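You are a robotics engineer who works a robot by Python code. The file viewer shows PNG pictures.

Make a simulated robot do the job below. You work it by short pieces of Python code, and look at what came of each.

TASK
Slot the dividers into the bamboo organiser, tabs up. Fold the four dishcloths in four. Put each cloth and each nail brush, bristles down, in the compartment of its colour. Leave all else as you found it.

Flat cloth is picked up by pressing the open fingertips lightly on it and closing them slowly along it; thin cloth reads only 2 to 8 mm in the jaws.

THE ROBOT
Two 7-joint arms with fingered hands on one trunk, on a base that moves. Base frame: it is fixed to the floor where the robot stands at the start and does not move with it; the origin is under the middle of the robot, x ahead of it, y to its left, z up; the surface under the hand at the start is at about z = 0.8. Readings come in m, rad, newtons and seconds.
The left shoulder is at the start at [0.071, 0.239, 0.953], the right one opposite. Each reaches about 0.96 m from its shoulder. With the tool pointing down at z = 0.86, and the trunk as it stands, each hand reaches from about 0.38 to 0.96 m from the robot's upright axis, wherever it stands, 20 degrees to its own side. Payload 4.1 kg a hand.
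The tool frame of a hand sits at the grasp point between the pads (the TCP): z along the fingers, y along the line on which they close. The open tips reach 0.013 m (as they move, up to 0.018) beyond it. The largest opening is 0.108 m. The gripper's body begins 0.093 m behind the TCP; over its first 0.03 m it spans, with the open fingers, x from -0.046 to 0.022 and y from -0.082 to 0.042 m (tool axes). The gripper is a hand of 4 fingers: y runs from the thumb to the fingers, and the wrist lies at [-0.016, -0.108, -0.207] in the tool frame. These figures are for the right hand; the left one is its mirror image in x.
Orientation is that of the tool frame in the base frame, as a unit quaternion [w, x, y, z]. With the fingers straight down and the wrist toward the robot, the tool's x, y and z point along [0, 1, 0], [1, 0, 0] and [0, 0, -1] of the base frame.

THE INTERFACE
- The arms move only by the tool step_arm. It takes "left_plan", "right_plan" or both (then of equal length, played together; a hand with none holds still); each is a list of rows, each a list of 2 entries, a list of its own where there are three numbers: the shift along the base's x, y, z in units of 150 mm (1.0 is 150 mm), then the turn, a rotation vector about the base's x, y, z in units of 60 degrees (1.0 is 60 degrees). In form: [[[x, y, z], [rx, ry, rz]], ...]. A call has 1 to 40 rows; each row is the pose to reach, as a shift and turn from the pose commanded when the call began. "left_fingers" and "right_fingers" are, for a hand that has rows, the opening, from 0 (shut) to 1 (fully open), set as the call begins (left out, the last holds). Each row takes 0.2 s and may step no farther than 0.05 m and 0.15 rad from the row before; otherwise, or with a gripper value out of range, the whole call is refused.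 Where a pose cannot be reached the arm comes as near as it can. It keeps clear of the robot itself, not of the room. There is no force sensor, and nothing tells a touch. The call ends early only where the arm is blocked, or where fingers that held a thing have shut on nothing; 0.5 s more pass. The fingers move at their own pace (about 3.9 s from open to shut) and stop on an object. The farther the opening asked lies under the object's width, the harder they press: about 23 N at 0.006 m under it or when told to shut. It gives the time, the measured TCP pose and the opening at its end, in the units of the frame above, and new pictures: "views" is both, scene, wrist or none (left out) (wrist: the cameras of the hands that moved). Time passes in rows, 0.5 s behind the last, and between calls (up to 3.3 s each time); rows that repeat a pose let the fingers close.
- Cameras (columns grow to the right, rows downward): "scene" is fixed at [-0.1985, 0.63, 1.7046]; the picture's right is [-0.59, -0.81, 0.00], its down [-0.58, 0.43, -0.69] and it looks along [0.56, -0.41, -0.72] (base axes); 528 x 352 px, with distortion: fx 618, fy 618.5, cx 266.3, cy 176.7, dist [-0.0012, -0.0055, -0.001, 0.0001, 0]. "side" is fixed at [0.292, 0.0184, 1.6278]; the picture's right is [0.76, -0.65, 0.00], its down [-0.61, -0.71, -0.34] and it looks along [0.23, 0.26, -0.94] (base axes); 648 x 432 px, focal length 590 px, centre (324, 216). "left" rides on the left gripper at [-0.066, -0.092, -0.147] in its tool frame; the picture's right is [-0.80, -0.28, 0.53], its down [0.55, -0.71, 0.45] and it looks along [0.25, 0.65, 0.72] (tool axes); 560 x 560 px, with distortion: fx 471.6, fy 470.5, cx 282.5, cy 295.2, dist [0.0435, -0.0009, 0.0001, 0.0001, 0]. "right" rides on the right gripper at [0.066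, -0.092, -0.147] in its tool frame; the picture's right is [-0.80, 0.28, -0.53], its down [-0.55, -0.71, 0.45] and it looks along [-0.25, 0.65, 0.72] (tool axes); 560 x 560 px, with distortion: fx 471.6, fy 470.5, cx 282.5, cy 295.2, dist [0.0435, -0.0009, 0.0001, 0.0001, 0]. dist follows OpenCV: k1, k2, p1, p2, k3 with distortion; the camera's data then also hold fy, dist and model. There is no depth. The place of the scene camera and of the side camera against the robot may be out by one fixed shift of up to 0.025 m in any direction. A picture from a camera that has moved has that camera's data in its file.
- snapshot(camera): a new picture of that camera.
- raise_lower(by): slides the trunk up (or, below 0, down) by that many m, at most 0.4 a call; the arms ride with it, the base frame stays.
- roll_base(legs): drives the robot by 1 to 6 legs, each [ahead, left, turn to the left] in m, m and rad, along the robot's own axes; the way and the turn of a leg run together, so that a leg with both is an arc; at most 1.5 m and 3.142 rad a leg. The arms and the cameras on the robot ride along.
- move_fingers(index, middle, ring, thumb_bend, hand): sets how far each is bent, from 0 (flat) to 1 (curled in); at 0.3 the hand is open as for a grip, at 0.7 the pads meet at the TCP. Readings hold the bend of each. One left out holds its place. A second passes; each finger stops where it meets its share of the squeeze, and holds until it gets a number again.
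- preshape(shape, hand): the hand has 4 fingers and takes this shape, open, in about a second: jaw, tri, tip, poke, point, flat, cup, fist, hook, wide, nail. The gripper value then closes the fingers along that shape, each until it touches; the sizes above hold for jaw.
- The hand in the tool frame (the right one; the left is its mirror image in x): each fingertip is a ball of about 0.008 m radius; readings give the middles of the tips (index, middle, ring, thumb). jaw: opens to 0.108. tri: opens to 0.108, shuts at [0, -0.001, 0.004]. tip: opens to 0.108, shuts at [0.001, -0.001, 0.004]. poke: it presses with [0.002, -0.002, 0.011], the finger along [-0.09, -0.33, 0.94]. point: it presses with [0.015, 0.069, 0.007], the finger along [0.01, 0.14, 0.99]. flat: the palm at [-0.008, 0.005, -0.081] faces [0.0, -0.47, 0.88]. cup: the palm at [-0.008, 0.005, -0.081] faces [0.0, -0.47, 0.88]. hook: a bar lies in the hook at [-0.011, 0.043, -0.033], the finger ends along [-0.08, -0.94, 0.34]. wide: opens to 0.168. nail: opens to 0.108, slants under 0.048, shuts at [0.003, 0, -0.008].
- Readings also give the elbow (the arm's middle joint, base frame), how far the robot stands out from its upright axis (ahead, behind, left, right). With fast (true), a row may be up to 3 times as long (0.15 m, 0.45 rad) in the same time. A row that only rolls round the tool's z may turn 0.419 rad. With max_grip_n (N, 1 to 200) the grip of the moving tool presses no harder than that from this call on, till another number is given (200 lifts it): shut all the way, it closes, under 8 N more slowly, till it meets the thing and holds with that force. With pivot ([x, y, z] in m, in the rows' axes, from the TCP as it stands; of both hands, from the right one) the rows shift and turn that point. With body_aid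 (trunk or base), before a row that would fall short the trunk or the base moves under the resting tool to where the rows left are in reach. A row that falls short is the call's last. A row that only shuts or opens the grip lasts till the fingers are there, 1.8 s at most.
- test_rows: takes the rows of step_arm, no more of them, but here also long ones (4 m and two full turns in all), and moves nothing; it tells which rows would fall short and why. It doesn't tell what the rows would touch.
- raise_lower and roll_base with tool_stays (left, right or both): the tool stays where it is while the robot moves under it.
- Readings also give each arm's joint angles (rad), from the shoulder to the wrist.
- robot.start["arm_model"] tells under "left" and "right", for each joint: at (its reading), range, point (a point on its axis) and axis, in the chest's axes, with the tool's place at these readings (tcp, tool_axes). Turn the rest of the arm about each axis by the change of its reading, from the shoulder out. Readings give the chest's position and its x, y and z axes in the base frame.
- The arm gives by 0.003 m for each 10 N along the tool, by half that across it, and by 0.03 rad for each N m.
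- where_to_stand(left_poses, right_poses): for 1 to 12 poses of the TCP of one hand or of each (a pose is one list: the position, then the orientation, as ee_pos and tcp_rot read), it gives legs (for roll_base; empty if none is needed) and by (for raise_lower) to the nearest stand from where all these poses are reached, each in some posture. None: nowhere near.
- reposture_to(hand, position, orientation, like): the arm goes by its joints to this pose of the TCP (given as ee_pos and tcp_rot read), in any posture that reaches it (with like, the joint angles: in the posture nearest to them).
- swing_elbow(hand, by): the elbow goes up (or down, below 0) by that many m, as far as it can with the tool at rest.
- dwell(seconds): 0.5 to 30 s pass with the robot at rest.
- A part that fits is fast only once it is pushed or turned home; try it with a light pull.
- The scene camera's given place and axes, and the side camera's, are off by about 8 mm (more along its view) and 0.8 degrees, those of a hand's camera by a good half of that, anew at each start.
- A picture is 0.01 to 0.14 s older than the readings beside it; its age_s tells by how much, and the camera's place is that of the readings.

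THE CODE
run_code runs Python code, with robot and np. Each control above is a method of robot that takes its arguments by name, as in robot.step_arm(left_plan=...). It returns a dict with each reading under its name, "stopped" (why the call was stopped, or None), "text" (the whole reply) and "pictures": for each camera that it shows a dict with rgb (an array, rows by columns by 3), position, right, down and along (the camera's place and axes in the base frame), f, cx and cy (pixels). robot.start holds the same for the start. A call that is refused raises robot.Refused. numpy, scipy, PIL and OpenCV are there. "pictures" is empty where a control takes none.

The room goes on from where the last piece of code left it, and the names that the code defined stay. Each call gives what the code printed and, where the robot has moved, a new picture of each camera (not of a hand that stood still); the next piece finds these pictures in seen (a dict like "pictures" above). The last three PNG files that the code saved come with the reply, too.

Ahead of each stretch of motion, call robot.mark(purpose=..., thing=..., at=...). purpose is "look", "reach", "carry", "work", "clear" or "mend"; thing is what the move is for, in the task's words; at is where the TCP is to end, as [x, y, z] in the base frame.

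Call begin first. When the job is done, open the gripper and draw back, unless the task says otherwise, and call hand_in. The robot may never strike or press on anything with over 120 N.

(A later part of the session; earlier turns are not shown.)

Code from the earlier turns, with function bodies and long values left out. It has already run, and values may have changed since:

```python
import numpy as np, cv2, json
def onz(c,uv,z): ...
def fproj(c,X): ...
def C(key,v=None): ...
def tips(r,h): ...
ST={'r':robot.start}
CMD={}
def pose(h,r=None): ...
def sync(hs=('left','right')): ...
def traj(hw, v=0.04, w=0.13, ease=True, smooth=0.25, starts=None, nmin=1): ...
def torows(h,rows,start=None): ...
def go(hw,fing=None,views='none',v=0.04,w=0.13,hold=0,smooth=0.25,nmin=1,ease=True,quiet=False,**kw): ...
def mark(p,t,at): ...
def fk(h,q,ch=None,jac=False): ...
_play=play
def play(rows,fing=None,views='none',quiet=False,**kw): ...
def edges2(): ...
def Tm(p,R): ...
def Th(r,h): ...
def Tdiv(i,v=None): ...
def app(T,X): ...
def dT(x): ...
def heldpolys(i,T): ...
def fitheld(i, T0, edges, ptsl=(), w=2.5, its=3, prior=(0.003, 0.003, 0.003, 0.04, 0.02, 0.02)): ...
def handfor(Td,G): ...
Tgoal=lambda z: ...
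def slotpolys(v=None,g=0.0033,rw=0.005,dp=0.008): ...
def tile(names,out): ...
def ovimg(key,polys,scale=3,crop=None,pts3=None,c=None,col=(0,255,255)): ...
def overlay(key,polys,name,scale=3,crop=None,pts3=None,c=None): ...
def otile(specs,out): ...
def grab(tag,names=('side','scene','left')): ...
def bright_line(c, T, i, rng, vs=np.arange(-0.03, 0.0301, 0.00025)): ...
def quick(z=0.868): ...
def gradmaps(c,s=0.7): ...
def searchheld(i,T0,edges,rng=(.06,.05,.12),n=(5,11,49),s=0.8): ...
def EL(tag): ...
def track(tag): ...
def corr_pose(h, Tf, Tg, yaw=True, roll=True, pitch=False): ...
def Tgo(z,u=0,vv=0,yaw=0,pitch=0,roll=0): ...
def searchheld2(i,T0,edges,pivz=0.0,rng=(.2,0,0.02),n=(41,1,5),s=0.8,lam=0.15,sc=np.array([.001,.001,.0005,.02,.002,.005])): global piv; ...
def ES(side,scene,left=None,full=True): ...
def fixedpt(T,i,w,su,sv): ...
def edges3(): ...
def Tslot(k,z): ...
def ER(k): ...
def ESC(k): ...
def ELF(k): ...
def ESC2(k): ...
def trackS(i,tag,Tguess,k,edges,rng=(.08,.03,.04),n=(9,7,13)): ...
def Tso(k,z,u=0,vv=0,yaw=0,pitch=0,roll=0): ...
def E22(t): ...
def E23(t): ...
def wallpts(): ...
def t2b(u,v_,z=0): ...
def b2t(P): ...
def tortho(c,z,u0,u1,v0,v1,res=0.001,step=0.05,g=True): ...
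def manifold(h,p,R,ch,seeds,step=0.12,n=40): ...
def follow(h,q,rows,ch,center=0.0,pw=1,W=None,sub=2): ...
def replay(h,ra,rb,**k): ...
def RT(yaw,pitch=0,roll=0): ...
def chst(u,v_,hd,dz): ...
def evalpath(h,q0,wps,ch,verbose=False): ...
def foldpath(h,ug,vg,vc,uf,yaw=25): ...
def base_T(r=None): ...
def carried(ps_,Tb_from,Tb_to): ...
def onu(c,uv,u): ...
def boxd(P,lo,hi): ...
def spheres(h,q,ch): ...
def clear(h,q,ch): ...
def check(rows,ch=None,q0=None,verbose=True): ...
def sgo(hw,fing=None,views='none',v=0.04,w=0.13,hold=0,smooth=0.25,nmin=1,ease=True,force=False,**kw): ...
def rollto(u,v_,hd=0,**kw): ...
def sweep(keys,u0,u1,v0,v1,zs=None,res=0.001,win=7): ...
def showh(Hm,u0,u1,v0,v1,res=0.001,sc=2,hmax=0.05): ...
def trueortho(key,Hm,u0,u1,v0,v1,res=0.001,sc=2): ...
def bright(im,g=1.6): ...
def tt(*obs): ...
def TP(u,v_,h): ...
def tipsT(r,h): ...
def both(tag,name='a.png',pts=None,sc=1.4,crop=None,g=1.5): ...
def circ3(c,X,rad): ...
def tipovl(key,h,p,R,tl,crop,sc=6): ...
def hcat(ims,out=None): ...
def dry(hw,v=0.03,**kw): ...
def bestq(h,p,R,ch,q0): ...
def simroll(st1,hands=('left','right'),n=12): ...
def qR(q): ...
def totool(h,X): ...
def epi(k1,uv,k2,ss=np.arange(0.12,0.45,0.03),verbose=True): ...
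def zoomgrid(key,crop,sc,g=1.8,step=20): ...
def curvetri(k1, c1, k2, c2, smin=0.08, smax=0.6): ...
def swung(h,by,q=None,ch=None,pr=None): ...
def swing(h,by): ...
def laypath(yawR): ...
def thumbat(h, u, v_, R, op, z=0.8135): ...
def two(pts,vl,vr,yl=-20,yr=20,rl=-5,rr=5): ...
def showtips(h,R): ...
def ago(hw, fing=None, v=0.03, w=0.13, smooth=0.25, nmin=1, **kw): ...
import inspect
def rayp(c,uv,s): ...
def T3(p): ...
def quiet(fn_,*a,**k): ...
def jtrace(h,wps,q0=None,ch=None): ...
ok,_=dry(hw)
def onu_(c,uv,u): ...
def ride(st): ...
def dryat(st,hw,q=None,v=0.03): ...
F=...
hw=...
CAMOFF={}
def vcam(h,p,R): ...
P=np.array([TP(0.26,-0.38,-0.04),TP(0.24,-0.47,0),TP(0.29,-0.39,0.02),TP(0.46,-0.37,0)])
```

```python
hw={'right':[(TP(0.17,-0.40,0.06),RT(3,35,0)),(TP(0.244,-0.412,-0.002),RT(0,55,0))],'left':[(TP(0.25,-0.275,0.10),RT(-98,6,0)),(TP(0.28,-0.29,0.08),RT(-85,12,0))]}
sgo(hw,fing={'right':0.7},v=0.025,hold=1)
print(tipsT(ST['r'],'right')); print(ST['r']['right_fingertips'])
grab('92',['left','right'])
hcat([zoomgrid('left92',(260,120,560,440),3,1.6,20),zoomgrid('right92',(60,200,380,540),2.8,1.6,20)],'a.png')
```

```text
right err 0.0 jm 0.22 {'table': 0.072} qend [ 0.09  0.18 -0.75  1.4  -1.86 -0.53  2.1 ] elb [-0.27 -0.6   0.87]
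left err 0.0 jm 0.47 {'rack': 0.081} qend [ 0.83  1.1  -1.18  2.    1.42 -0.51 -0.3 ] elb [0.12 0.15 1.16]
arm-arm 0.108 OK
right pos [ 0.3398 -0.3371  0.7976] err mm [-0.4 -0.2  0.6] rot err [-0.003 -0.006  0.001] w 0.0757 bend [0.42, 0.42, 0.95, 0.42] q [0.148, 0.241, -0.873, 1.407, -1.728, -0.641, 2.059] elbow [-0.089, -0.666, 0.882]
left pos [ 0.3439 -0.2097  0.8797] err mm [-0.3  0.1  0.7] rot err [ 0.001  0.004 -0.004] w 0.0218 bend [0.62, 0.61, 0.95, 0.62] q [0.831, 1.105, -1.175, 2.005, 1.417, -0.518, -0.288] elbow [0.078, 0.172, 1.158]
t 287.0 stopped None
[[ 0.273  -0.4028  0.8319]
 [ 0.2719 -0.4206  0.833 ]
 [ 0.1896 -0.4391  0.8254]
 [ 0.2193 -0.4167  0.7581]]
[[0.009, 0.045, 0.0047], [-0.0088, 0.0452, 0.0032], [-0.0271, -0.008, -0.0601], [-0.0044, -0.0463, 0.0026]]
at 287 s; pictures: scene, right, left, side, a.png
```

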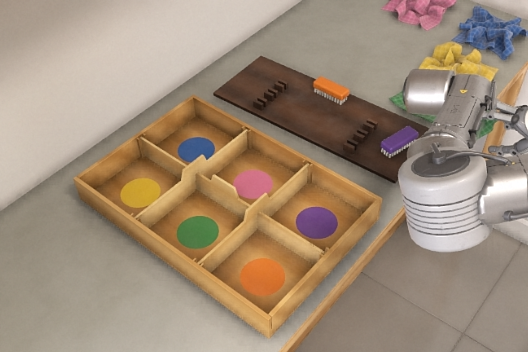

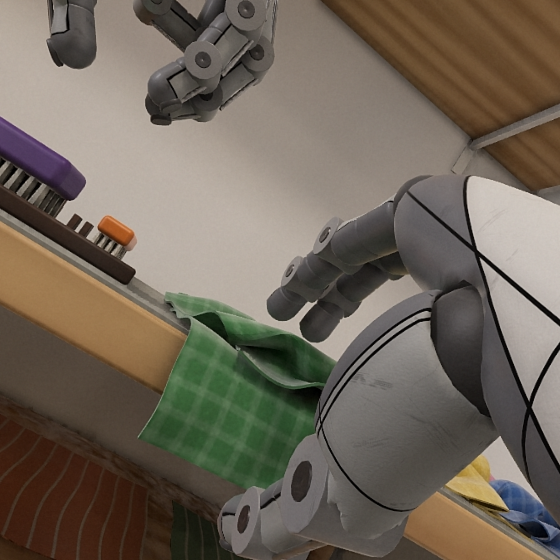

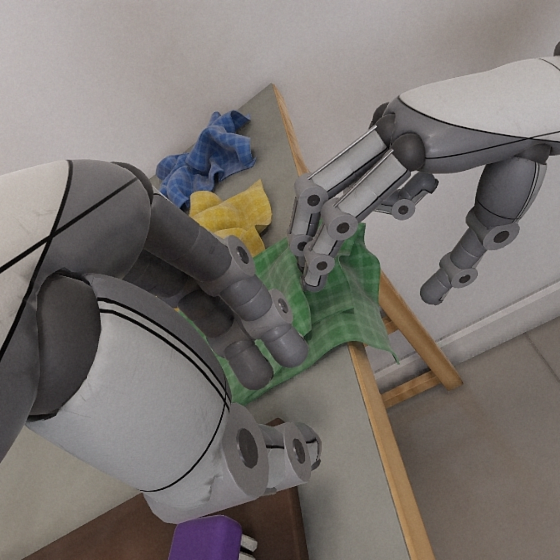

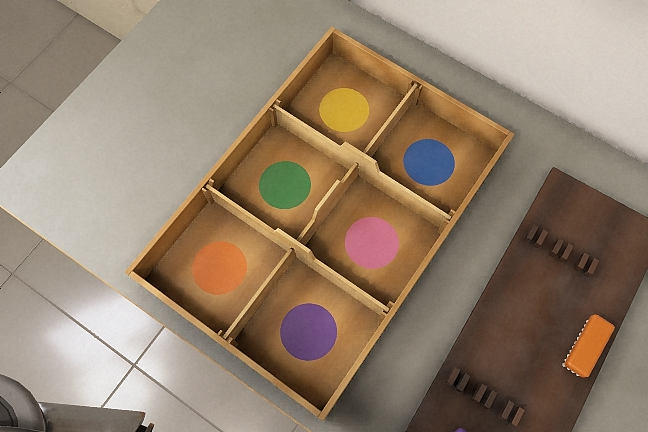

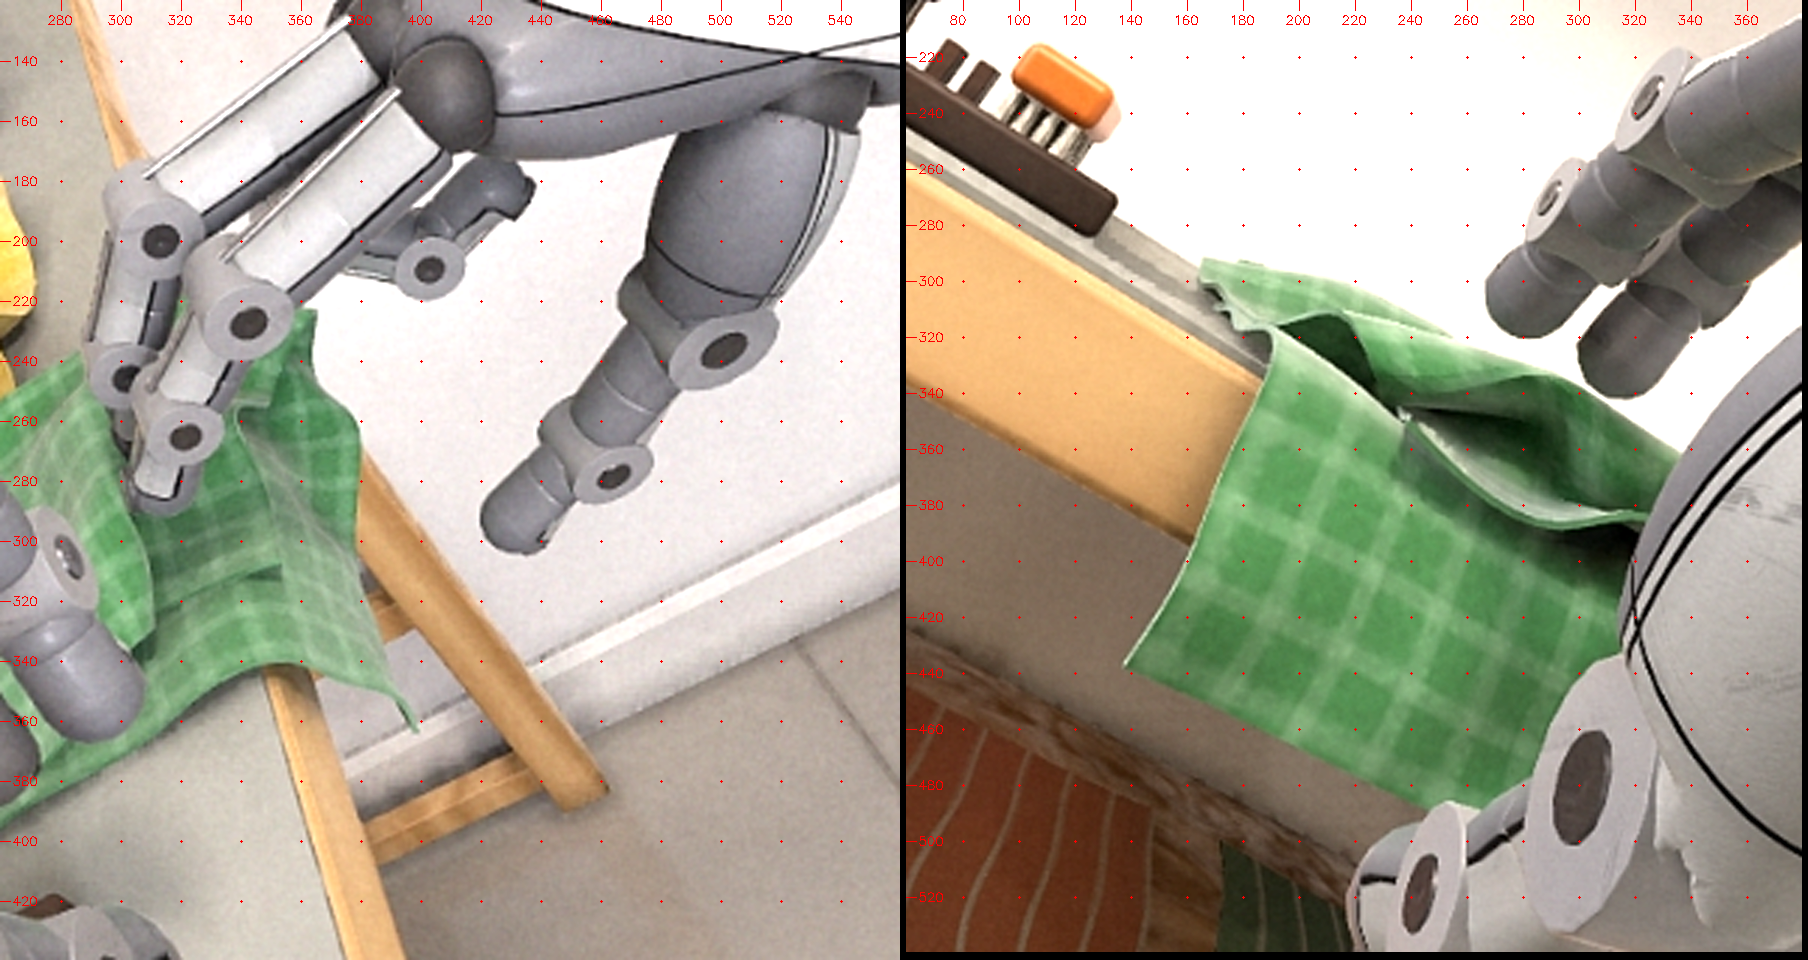

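```python
print('D',tt(('left92',(398,364)),('right92',(138,437))))
print('C',tt(('left92',(353,307)),('right92',(236,345))))
r=curvetri('left92',[(347,344),(362,395),(380,455),(400,520)],'right92',[(0,220),(60,258),(120,296),(186,336)])
print([np.round(b2t(np.ravel(onz(C('left92'),uv,0.7995))),4)[:2] for uv in [(347,344),(369,420)]])
r=curvetri('right92',[(138,437),(170,452),(210,470),(250,486),(270,491)],'left92',[(398,364),(390,345),(382,325),(378,300),(380,280),(378,260),(366,243),(364,226)])
r=curvetri('right92',[(236,345),(250,366),(270,382),(295,389),(320,385)],'left92',[(353,307),(348,290),(342,272),(339,256),(349,252),(352,240),(360,228)])
```

```text
[ 0.2617 -0.3778 -0.0453] [array([0.1, 0.2]), array([ 0.4, -0.1])]
D [ 0.2617 -0.3778 -0.0453]
[ 0.2634 -0.3913  0.0062] [array([0.2, 0.4]), array([ 0.7, -0.1])]
C [ 0.2634 -0.3913  0.0062]
(347, 344) [ 0.277 -0.374 -0.002] res 3.3 toolL [-0.01   0.065  0.098]
(362, 395) [ 0.277 -0.336 -0.003] res 0.6 toolL [-0.006  0.028  0.091]
(380, 455) [ 0.276 -0.299 -0.002] res 0.9 toolL [-0.004 -0.008  0.083]
(400, 520) [ 0.279 -0.272 -0.012] res 53.1 toolL [ 0.001 -0.036  0.087]
[array([ 0.2759, -0.3719]), array([ 0.2759, -0.3177])]
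(138, 437) [ 0.262 -0.378 -0.045] res 0.5 toolL [-0.025  0.058  0.141]
(170, 452) [ 0.262 -0.392 -0.045] res 0.3 toolL [-0.026  0.072  0.143]
(210, 470) [ 0.262 -0.411 -0.043] res 0.4 toolL [-0.028  0.091  0.146]
(250, 486) [ 0.258 -0.428 -0.04 ] res 0.2 toolL [-0.032  0.108  0.146]
(270, 491) [ 0.255 -0.436 -0.037] res 0.3 toolL [-0.036  0.116  0.145]
(236, 345) [ 0.263 -0.391  0.006] res 0.9 toolL [-0.025  0.082  0.094]
(250, 366) [ 0.265 -0.402  0.002] res 0.1 toolL [-0.024  0.092  0.1  ]
(270, 382) [ 0.265 -0.413  0.   ] res 0.3 toolL [-0.025  0.103  0.104]
(295, 389) [ 0.264 -0.425  0.004] res 0.3 toolL [-0.027  0.114  0.103]
(320, 385) [ 0.261 -0.432  0.011] res 0.2 toolL [-0.031  0.123  0.097]
at 287 s; pictures: none, as the robot has not moved
```

```python
Rw=RT(0,55,0)
off=Rw@np.array([0.0,0.0451,0.004])
def tipw(u,h): return (TP(u,-0.411,h)-off,Rw)
mark('work','green dishcloth',tipw(0.2645,-0.018)[0])
path=[tipw(0.277,0.02),tipw(0.279,0.0098),tipw(0.274,0.0098),tipw(0.2705,0.009),tipw(0.2675,0.007),tipw(0.2653,0.004),tipw(0.2645,0.0),tipw(0.2645,-0.018)]
sgo({'right':path},v=0.005,smooth=0.0)
print(tipsT(ST['r'],'right')); print(ST['r']['right_fingertips'])
grab('93',['left','right'])
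hcat([zoomgrid('left93',(260,120,560,440),3,1.6,20),zoomgrid('right93',(60,200,380,540),2.8,1.6,20)],'a.png')
```

```text
right err 0.0 jm 0.63 {'table': 0.059} qend [ 0.19  0.24 -0.95  1.24 -1.82 -0.73  2.25] elb [-0.24 -0.63  0.88]
arm-arm 0.146 OK
right pos [ 0.3307 -0.3389  0.7476] err mm [-0.9 -0.7  1.2] rot err [-0.002 -0.004  0.001] w 0.076 bend [0.42, 0.42, 0.95, 0.42] q [0.18, 0.246, -0.944, 1.255, -1.829, -0.731, 2.25] elbow [-0.079, -0.667, 0.884]
t 290.0 stopped None
[[ 0.2623 -0.4015  0.783 ]
 [ 0.2627 -0.4202  0.7829]
 [ 0.1804 -0.4385  0.7754]
 [ 0.21   -0.416   0.7081]]
[[0.0099, 0.0451, 0.0028], [-0.0088, 0.0452, 0.0032], [-0.0271, -0.008, -0.0601], [-0.0044, -0.0463, 0.0026]]
at 290 s; pictures: scene, right, side, a.png
```

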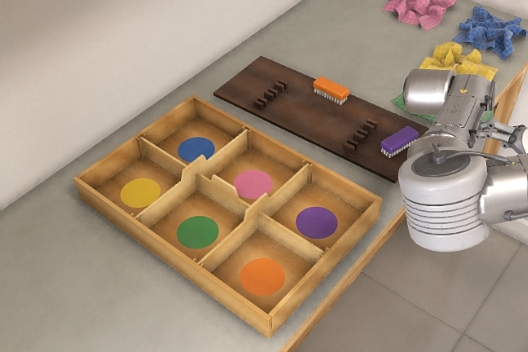

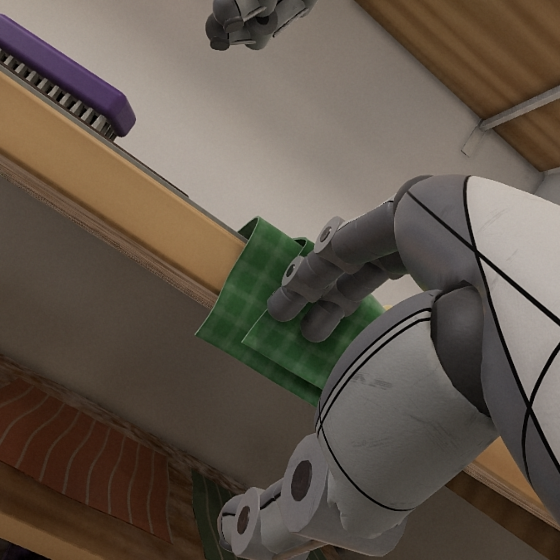

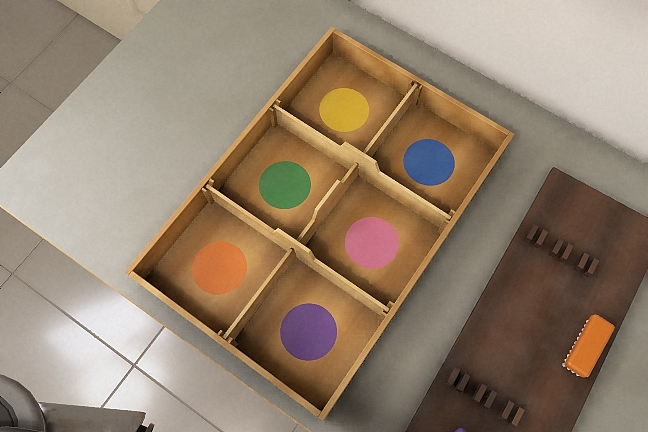

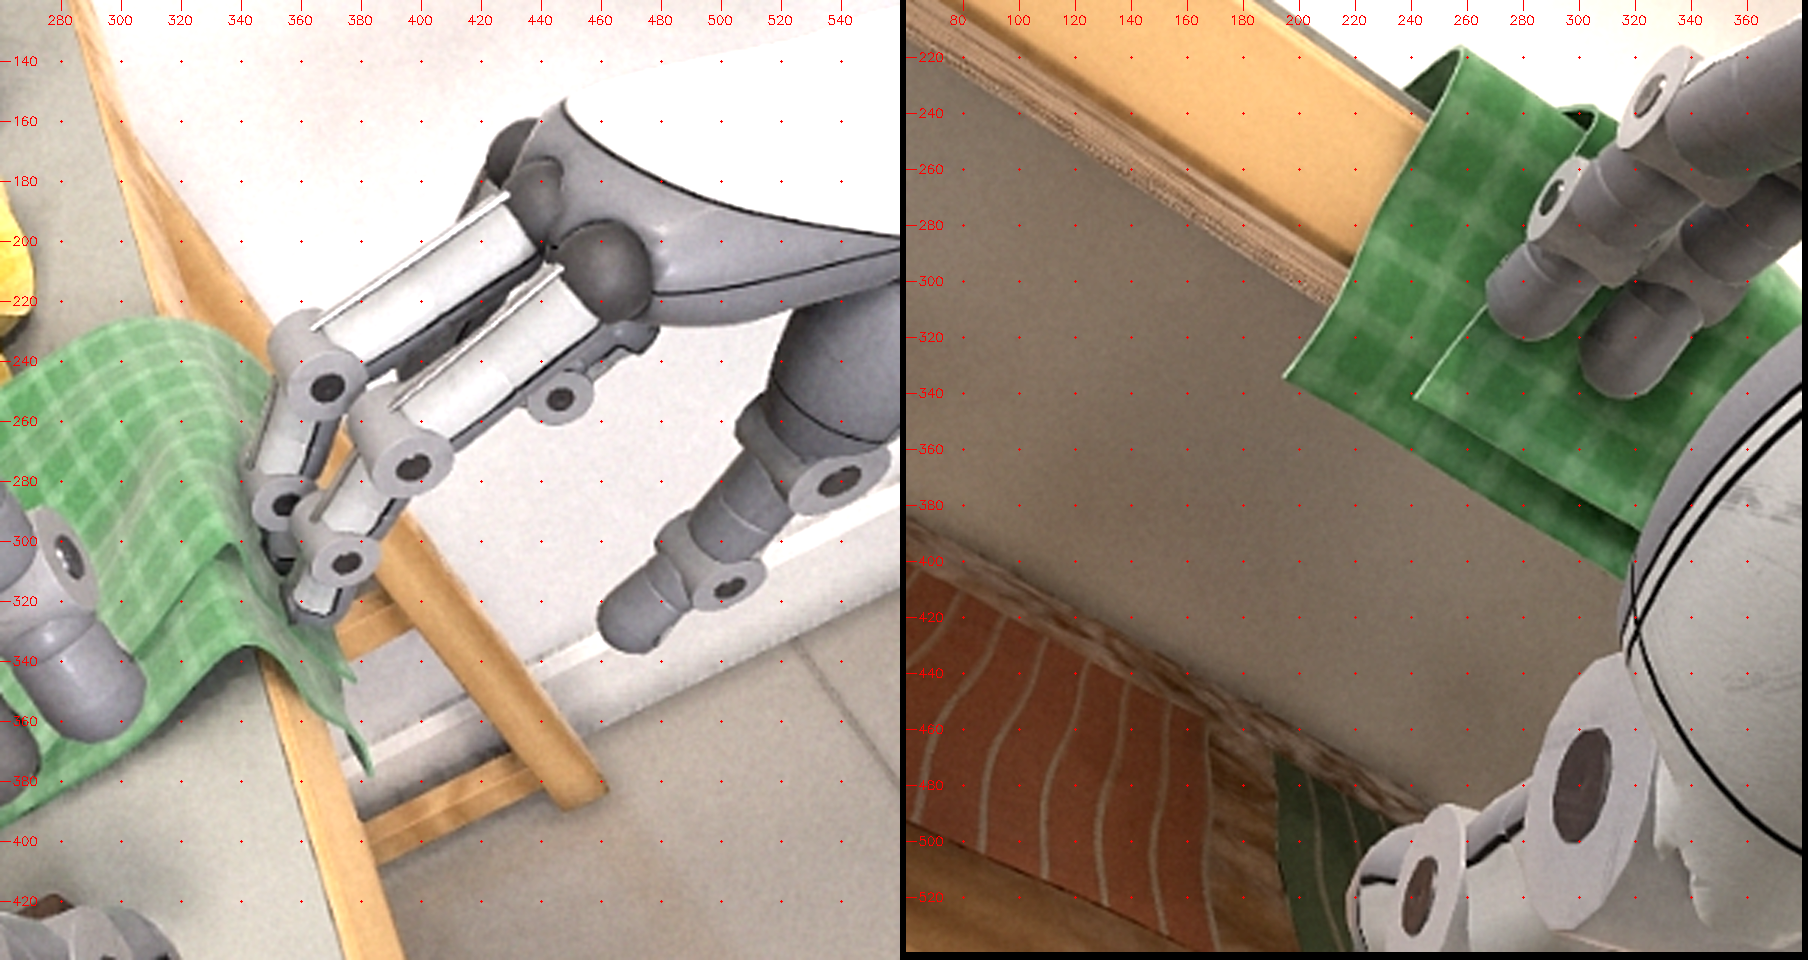

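```python
print('D',tt(('left93',(384,378)),('right93',(194,334))))
print('C',tt(('left93',(378,347)),('right93',(241,342))))
for uv in [(240,360),(280,383),(317,406)]:
    print('bottom hem',uv,[onu_(C('right93'),uv,u_) for u_ in (0.262,0.268)])
for uv in [(280,365),(322,388)]:
    print('top hem',uv,[onu_(C('right93'),uv,u_) for u_ in (0.258,0.264)])
# thumb tip model
for op in (0.0,0.2,0.38,0.5,0.7):
    p=thumbat('right',0.3,-0.4,RT(0,0,0),op,z=0.8135); print(op,np.round(RT(0,0,0).T@(TP(0.3,-0.4,0.0145)-np.array(p)),4))
```

```text
[ 0.2748 -0.3763 -0.0504] [array([0.2, 0.6]), array([ 0.9, -0.1])]
D [ 0.2748 -0.3763 -0.0504]
[ 0.2694 -0.3956 -0.0419] [array([0.1, 0.4]), array([ 0.6, -0.1])]
C [ 0.2694 -0.3956 -0.0419]
bottom hem (240, 360) [array([ 0.262 , -0.3977, -0.0489]), array([ 0.268 , -0.3992, -0.0492])]
bottom hem (280, 383) [array([ 0.262 , -0.4194, -0.0481]), array([ 0.268 , -0.4216, -0.0484])]
bottom hem (317, 406) [array([ 0.262 , -0.4409, -0.048 ]), array([ 0.268 , -0.4438, -0.0482])]
top hem (280, 365) [array([ 0.258 , -0.4134, -0.0412]), array([ 0.264 , -0.4155, -0.0413])]
top hem (322, 388) [array([ 0.258 , -0.4365, -0.0397]), array([ 0.264 , -0.4392, -0.0397])]
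0.0 [-0.    -0.008  0.   ]
0.2 [ 0.     -0.0188  0.    ]
0.38 [ 0.     -0.0285  0.    ]
0.5 [-0.    -0.035  0.   ]
0.7 [ 0.     -0.0458  0.    ]
at 290 s; pictures: none, as the robot has not moved
```

```python
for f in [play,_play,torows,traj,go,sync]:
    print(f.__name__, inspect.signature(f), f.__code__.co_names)
Rf=RT(0,65,0); vF=-0.428
def thF(u,h,op,v_=None,R=None):
    R=Rf if R is None else R
    return (TP(u,vF if v_ is None else v_,h)-R@np.array([-0.004*min(op/0.7,1),-(0.008+0.054*op),0.0035]),R)
mark('reach','green dishcloth',thF(0.242,-0.012,0)[0])
p,R=pose('right')
path=[(p+t2b(np.array([-0.012,0,0.004]))-t2b(np.zeros(3)),R),thF(0.225,-0.066,0.8),thF(0.25,-0.063,0.8),thF(0.289,-0.062,0.8),thF(0.287,-0.054,0.8),thF(0.273,-0.046,0.8)]
ok,_=dry({'right':path},v=0.012)
if ok:
    sgo({'right':path},fing={'right':0.8},v=0.012,smooth=0.1)
    print(tipsT(ST['r'],'right'))
    grab('94',['left','right'])
    hcat([zoomgrid('left94',(260,120,560,440),3,1.6,20),zoomgrid('right94',(60,240,380,560),2.8,1.6,20)],'a.png')
```

```text
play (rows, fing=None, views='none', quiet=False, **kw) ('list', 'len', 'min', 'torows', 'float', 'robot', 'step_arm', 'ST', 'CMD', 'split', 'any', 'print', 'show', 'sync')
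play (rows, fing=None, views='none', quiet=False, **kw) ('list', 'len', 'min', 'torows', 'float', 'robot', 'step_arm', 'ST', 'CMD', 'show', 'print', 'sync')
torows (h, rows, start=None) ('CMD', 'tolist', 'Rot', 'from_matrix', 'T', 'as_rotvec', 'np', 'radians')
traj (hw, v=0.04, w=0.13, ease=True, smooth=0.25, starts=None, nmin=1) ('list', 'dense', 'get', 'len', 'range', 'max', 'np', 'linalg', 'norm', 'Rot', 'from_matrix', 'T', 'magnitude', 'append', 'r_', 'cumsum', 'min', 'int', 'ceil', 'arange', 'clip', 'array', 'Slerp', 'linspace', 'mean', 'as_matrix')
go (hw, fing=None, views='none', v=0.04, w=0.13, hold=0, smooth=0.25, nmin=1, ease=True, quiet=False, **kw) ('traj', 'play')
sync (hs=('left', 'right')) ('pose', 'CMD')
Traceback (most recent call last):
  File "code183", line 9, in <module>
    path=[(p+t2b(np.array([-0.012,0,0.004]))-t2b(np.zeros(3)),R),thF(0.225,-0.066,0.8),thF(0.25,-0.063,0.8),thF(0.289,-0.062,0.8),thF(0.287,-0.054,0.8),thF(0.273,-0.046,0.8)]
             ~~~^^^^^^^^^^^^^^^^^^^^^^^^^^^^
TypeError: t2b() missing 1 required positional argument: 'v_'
at 290 s; pictures: none, as the robot has not moved
```

```python
def dT3(du,dv,dh): return TP(du,dv,dh)-TP(0,0,0)
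path=[(p+dT3(-0.012,0,0.004),R),thF(0.225,-0.066,0.8),thF(0.25,-0.063,0.8),thF(0.289,-0.062,0.8),thF(0.287,-0.054,0.8),thF(0.273,-0.046,0.8)]
# finger clearance along the way
for pp,RR in path: print(T3(pp+RR@np.array([0,0.051,0.004])), T3(pp+RR@np.array([0,-0.052,0.003])))
ok,_=dry({'right':path},v=0.012)
```

```text
[ 0.255 -0.411 -0.008] [ 0.195 -0.412 -0.092]
[ 0.269 -0.424  0.026] [ 0.224 -0.424 -0.067]
[ 0.294 -0.424  0.029] [ 0.249 -0.424 -0.064]
[ 0.333 -0.424  0.03 ] [ 0.288 -0.424 -0.063]
[ 0.331 -0.424  0.038] [ 0.286 -0.424 -0.055]
[ 0.317 -0.424  0.046] [ 0.272 -0.424 -0.047]
right err 0.0 jm 0.55 {'table': 0.017, 'rack': 0.094} qend [ 0.34  0.25 -0.97  1.16 -1.88 -0.83  2.39] elb [-0.19 -0.64  0.9 ]
arm-arm 0.14 OK
at 290 s; pictures: none, as the robot has not moved
```

```python
path=[(p+dT3(-0.012,0,0.004),R),thF(0.208,-0.068,0.8),thF(0.25,-0.063,0.8),thF(0.289,-0.062,0.8),thF(0.287,-0.054,0.8),thF(0.273,-0.046,0.8)]
sgo({'right':path},fing={'right':0.8},v=0.012,smooth=0.1)
print(tipsT(ST['r'],'right'))
grab('94',['left','right'])
hcat([zoomgrid('left94',(260,120,560,440),3,1.6,20),zoomgrid('right94',(60,240,380,560),2.8,1.6,20)],'a.png')
```

```text
right err 0.0 jm 0.54 {'table': 0.014, 'rack': 0.092} qend [ 0.34  0.25 -0.97  1.16 -1.88 -0.83  2.39] elb [-0.19 -0.64  0.9 ]
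arm-arm 0.14 OK
right pos [ 0.3889 -0.3369  0.801 ] err mm [-0.3 -0.3  0.1] rot err [-0.003  0.    -0.   ] w 0.0862 bend [0.38, 0.38, 0.95, 0.37] q [0.321, 0.25, -0.949, 1.176, -1.899, -0.82, 2.384] elbow [-0.024, -0.664, 0.9]
t 293.4 stopped None
[[ 0.3163 -0.4156  0.8453]
 [ 0.316  -0.4328  0.8447]
 [ 0.2333 -0.4513  0.8193]
 [ 0.2723 -0.4308  0.7539]]
at 293 s; pictures: scene, right, side, a.png
```

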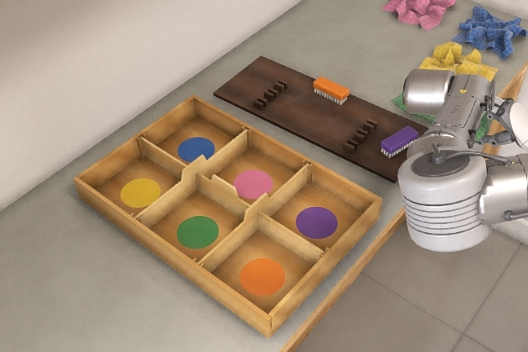

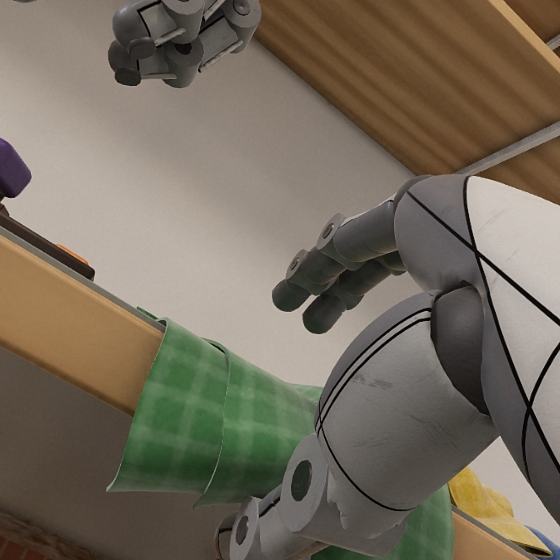

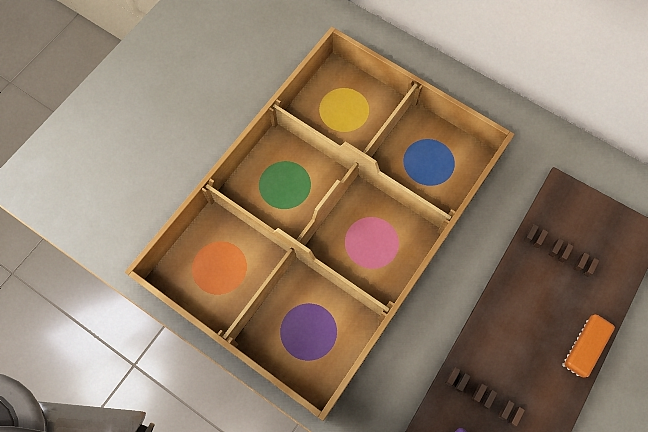

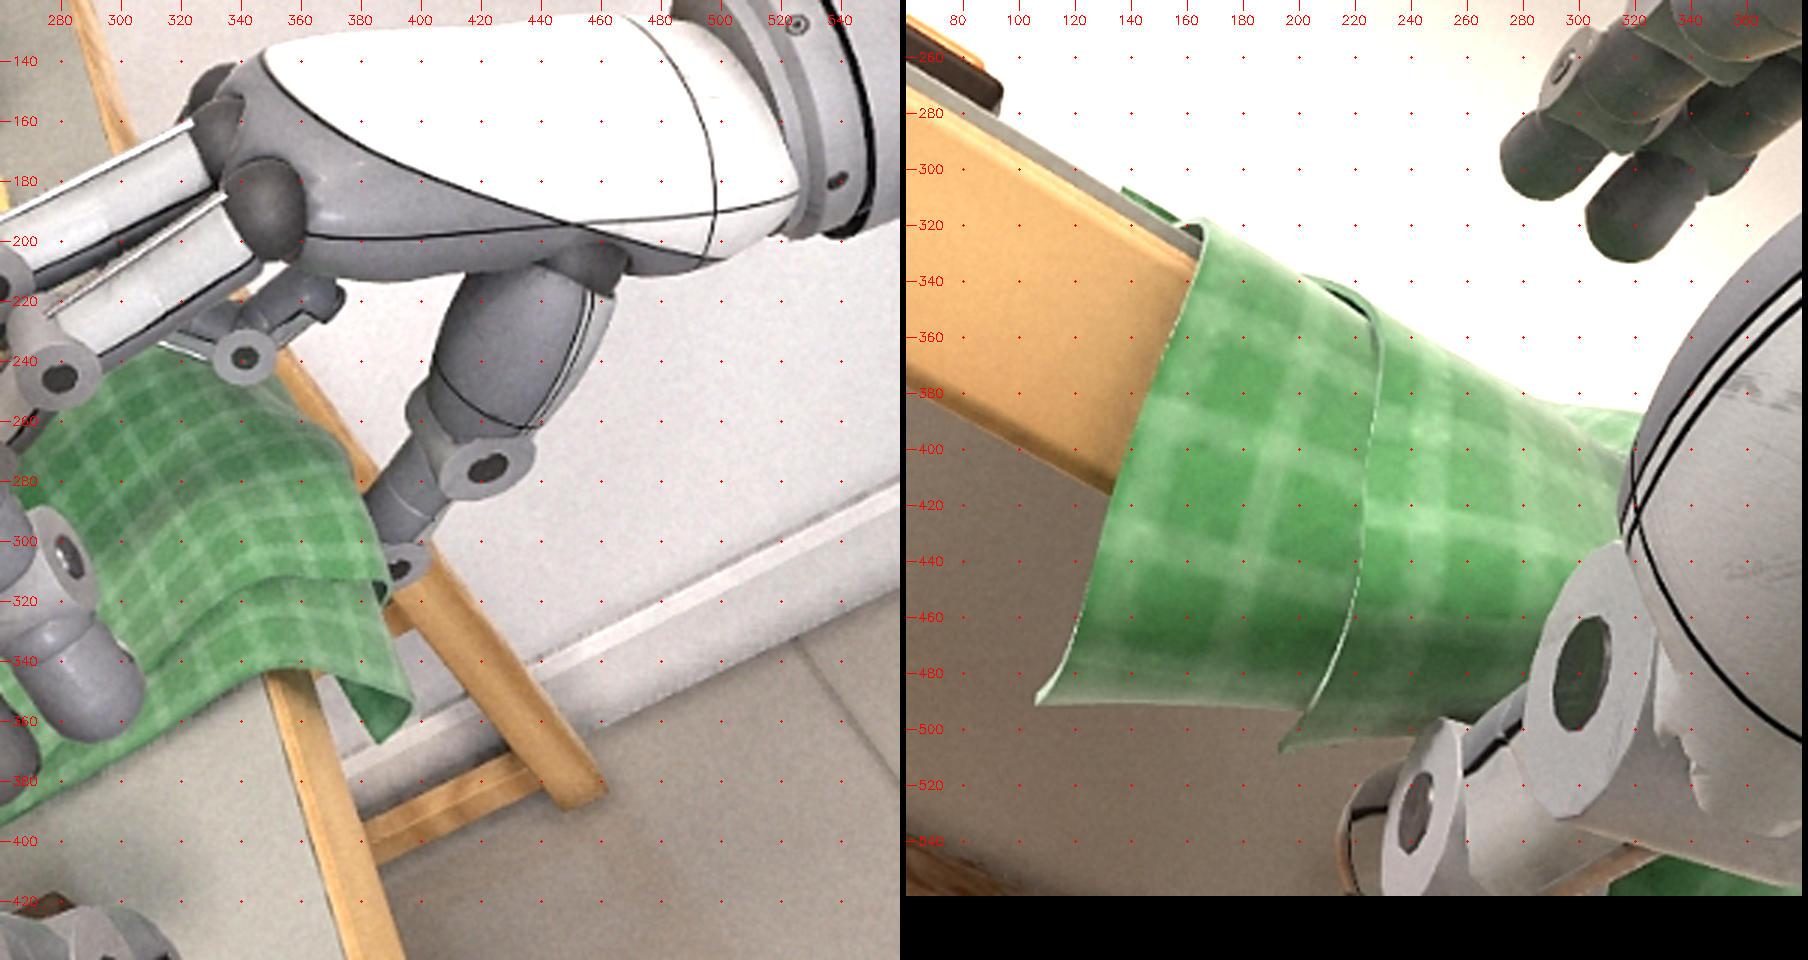

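```python
print('D',tt(('left94',(386,367)),('right94',(106,491))))
r=curvetri('left94',[(386,367),(380,357),(375,347)],'right94',[(106,491),(150,491),(200,493),(240,497)])
r=curvetri('right94',[(160,345),(140,400),(125,450),(115,478),(106,491)],'left94',[(345,343),(360,342),(380,346),(395,352),(398,357),(386,367)])
r=curvetri('right94',[(226,352),(227,390),(222,440),(212,475),(193,507)],'left94',[(330,322),(345,314),(365,312),(385,313),(389,318),(384,326),(376,335)])
hcat([zoomgrid('left94',(340,260,430,380),8,1.6,10),zoomgrid('right94',(170,440,330,560),6,2.2,10)],'a.png')
for h_ in ('left','right'):
    print(np.round(fproj(C(h_+'94'),tips(ST['r'],'right'))))
```

```text
[ 0.2712 -0.3834 -0.0505] [array([0.4, 0.7]), array([ 1.8, -0.4])]
D [ 0.2712 -0.3834 -0.0505]
(386, 367) [ 0.271 -0.384 -0.051] res 0.8 toolL [-0.016  0.064  0.148]
(380, 357) [ 0.272 -0.391 -0.047] res 0.5 toolL [-0.016  0.072  0.146]
(375, 347) [ 0.272 -0.399 -0.044] res 0.6 toolL [-0.016  0.08   0.144]
(160, 345) [ 0.267 -0.372 -0.007] res 0.2 toolL [-0.019  0.061  0.102]
(140, 400) [ 0.26  -0.375 -0.023] res 0.2 toolL [-0.026  0.061  0.119]
(125, 450) [ 0.259 -0.379 -0.037] res 0.1 toolL [-0.028  0.061  0.133]
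(115, 478) [ 0.263 -0.382 -0.045] res 0.1 toolL [-0.024  0.062  0.141]
(106, 491) [ 0.271 -0.383 -0.051] res 1.5 toolL [-0.016  0.063  0.148]
(226, 352) [ 0.272 -0.393  0.003] res 0.1 toolL [-0.016  0.084  0.097]
(227, 390) [ 0.261 -0.397 -0.008] res 0.1 toolL [-0.027  0.084  0.108]
(222, 440) [ 0.252 -0.401 -0.022] res 0.2 toolL [-0.037  0.085  0.122]
(212, 475) [ 0.253 -0.404 -0.031] res 0.2 toolL [-0.035  0.086  0.132]
(193, 507) [ 0.267 -0.408 -0.043] res 0.1 toolL [-0.022  0.089  0.145]
[[244. 286.]
 [244. 270.]
 [362. 215.]
 [365. 317.]]
[[292. 296.]
 [320. 317.]
 [446. 405.]
 [245. 538.]]
at 293 s; pictures: a.png
```

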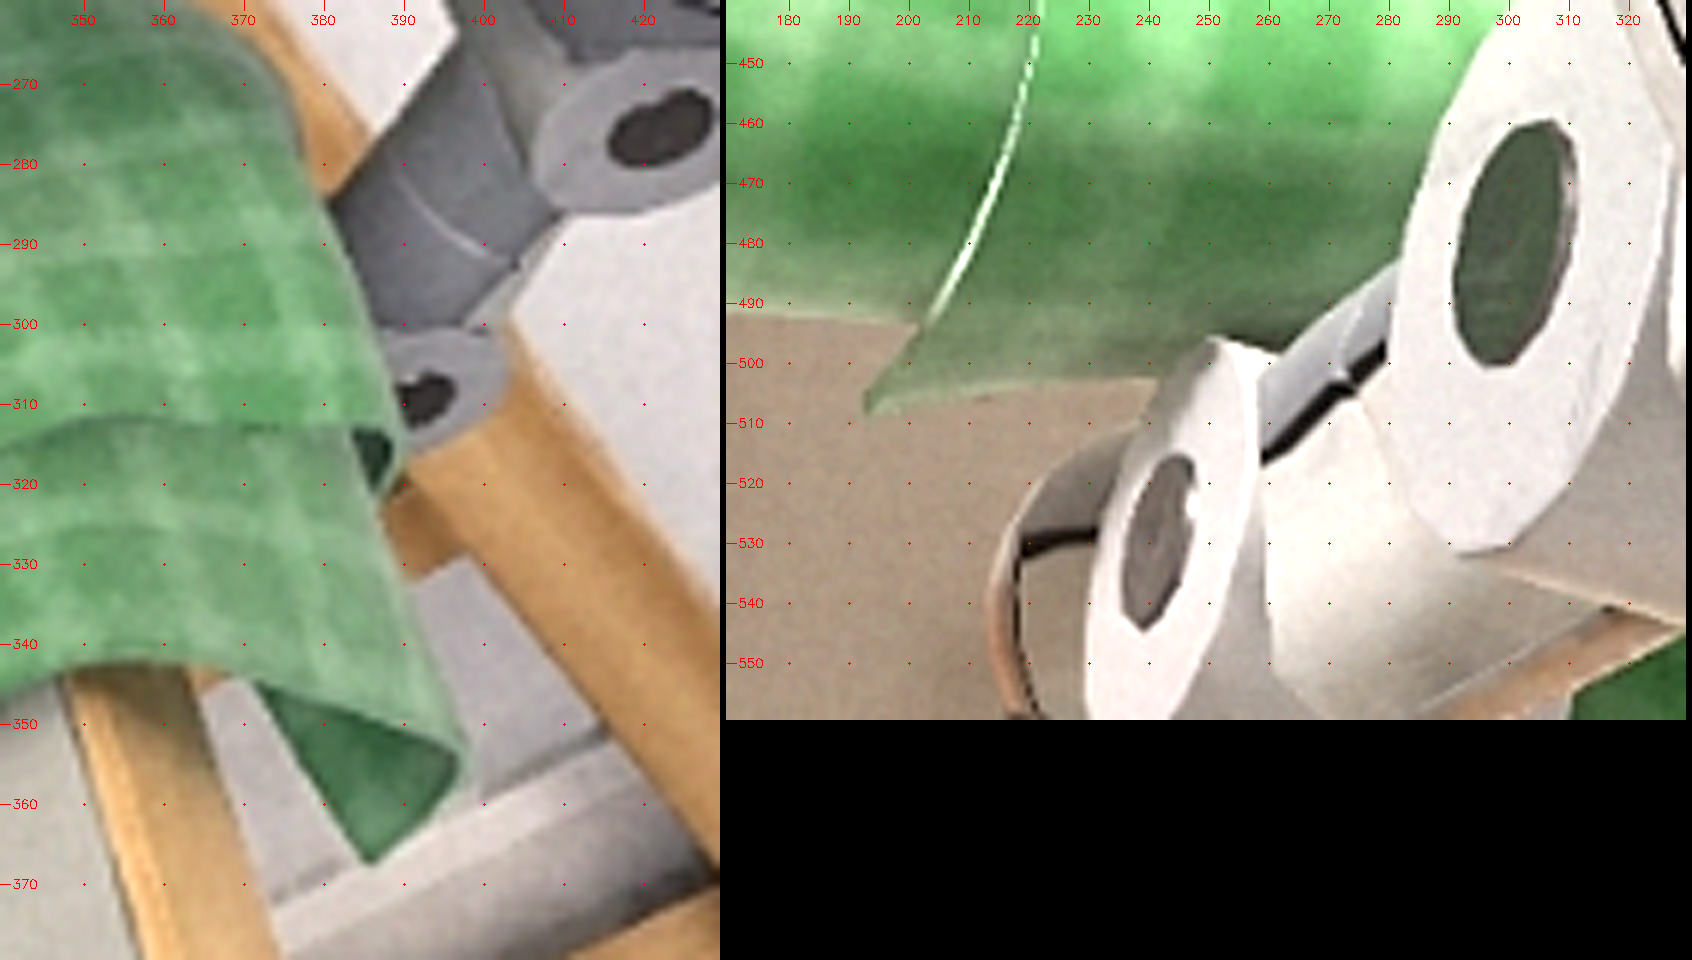

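```python
j1=tt(('left94',(392,309)),('right94',(243,530))); j2=tt(('left94',(422,276)),('right94',(301,480)))
p,R=pose('right')
J=[R.T@(TP(*j)-p) for j in (j1,j2)]; print(np.round(J,4), ST['r']['right_fingertips'][3])
for pit in (65,80,90):
    Rr=RT(0,pit,0); t_=np.array(ST['r']['right_fingertips'][3])
    print(pit,[np.round((Rr@(j-t_))@np.array([dT3(1,0,0),dT3(0,0,1)]).T,4) for j in J])
Rg=RT(0,88,0)
path=[thF(0.268,-0.068,0.8,R=RT(0,70,0)),thF(0.285,-0.068,0.8,R=RT(0,82,0)),thF(0.305,-0.06,0.8,R=Rg),thF(0.305,-0.042,0.8,R=Rg),thF(0.27,-0.042,0.8,R=Rg),thF(0.252,-0.03,0.8,R=Rg),thF(0.242,-0.012,0.0,R=RT(0,80,0))]
dry({'right':path},v=0.012)
```

```text
[ 0.2503 -0.4188 -0.0395] [array([-0., -0.]), array([-0.1,  0. ])]
[ 0.2202 -0.4124 -0.0193] [array([-0. , -0.2]), array([-0.4,  0.1])]
[[ 0.0056 -0.0549 -0.0194]
 [ 0.012  -0.0493 -0.0552]] [-0.0064, -0.0507, 0.0029]
65 [array([-0.022 ,  0.0056]), array([-0.0521,  0.0258])]
80 [array([-0.0227, -0.0003]), array([-0.057 ,  0.0115])]
90 [array([-0.0223, -0.0042]), array([-0.0581,  0.0014])]
right err 0.0 jm 0.15 {'table': 0.02} qend [ 0.35  0.26 -1.13  1.01 -2.03 -1.22  2.59] elb [-0.18 -0.64  0.9 ]
arm-arm 0.145 OK
at 293 s; pictures: none, as the robot has not moved
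```

```python
cT=vcam('right',np.zeros(3),np.eye(3))
def onx(uv,x):
    o=np.array(cT['position']); 
    import cv2
    K=np.array([[471.6,0,282.5],[0,470.5,295.2],[0,0,1]]); n=cv2.undistortPoints(np.array([[uv]],float),K,np.array([0.0435,-0.0009,0.0001,0.0001,0])).ravel()
    d=np.array(cT['right'])*n[0]+np.array(cT['down'])*n[1]+np.array(cT['along']); t=(x-o[0])/d[0]; return np.round(o+t*d,4)
print('0.8',onx((243,530),0.0056),onx((301,480),0.012))
print('0.7',onx((243,518),0.0065),onx((302,480),0.012))
print('0.25',onx((254,456),0.009),onx((301,453),0.012))
print('0',onx((262,417),0.011),onx((303,415),0.012))
```

```text
0.8 [ 0.0056 -0.0543 -0.0202] [ 0.012  -0.0487 -0.0562]
0.7 [ 0.0065 -0.0513 -0.0196] [ 0.012  -0.0488 -0.0567]
0.25 [ 0.009  -0.0332 -0.0181] [ 0.012  -0.0412 -0.0527]
0 [ 0.011  -0.0203 -0.0183] [ 0.012  -0.029  -0.0479]
at 293 s; pictures: none, as the robot has not moved
```

```python
mark('mend','green dishcloth',thF(0.242,-0.012,0)[0])
path=[thF(0.266,-0.066,0.75,R=RT(0,70,0)),thF(0.272,-0.068,0.7,R=RT(0,82,0)),thF(0.285,-0.066,0.7,R=Rg)]
for pp,RR in path: print(T3(pp+RR@np.array([0,0.046,0.004])))
sgo({'right':path},fing={'right':0.7},v=0.012,smooth=0.1)
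print(tipsT(ST['r'],'right'))
grab('95',['left','right'])
hcat([zoomgrid('left95',(260,120,560,440),3,1.6,20),zoomgrid('right95',(60,240,380,560),2.8,1.6,20)],'a.png')
```

```text
[ 0.299 -0.424  0.023]
[ 0.285 -0.424  0.023]
[ 0.289 -0.424  0.026]
right err 0.0 jm 0.13 {'table': 0.034} qend [ 0.48  0.05 -1.04  0.5  -2.19 -1.44  2.87] elb [-0.12 -0.57  0.92]
arm-arm 0.145 OK
right pos [ 0.3811 -0.3383  0.7789] err mm [0.  0.4 0. ] rot err [-0.    -0.004  0.002] w 0.076 bend [0.42, 0.42, 0.95, 0.41] q [0.468, 0.056, -1.028, 0.524, -2.21, -1.44, 2.866] elbow [0.021, -0.583, 0.915]
t 295.0 stopped None
[[ 0.2884 -0.4152  0.8238]
 [ 0.2883 -0.4322  0.8235]
 [ 0.2229 -0.4509  0.7728]
 [ 0.2844 -0.4285  0.7323]]
at 295 s; pictures: scene, right, side, a.png
```

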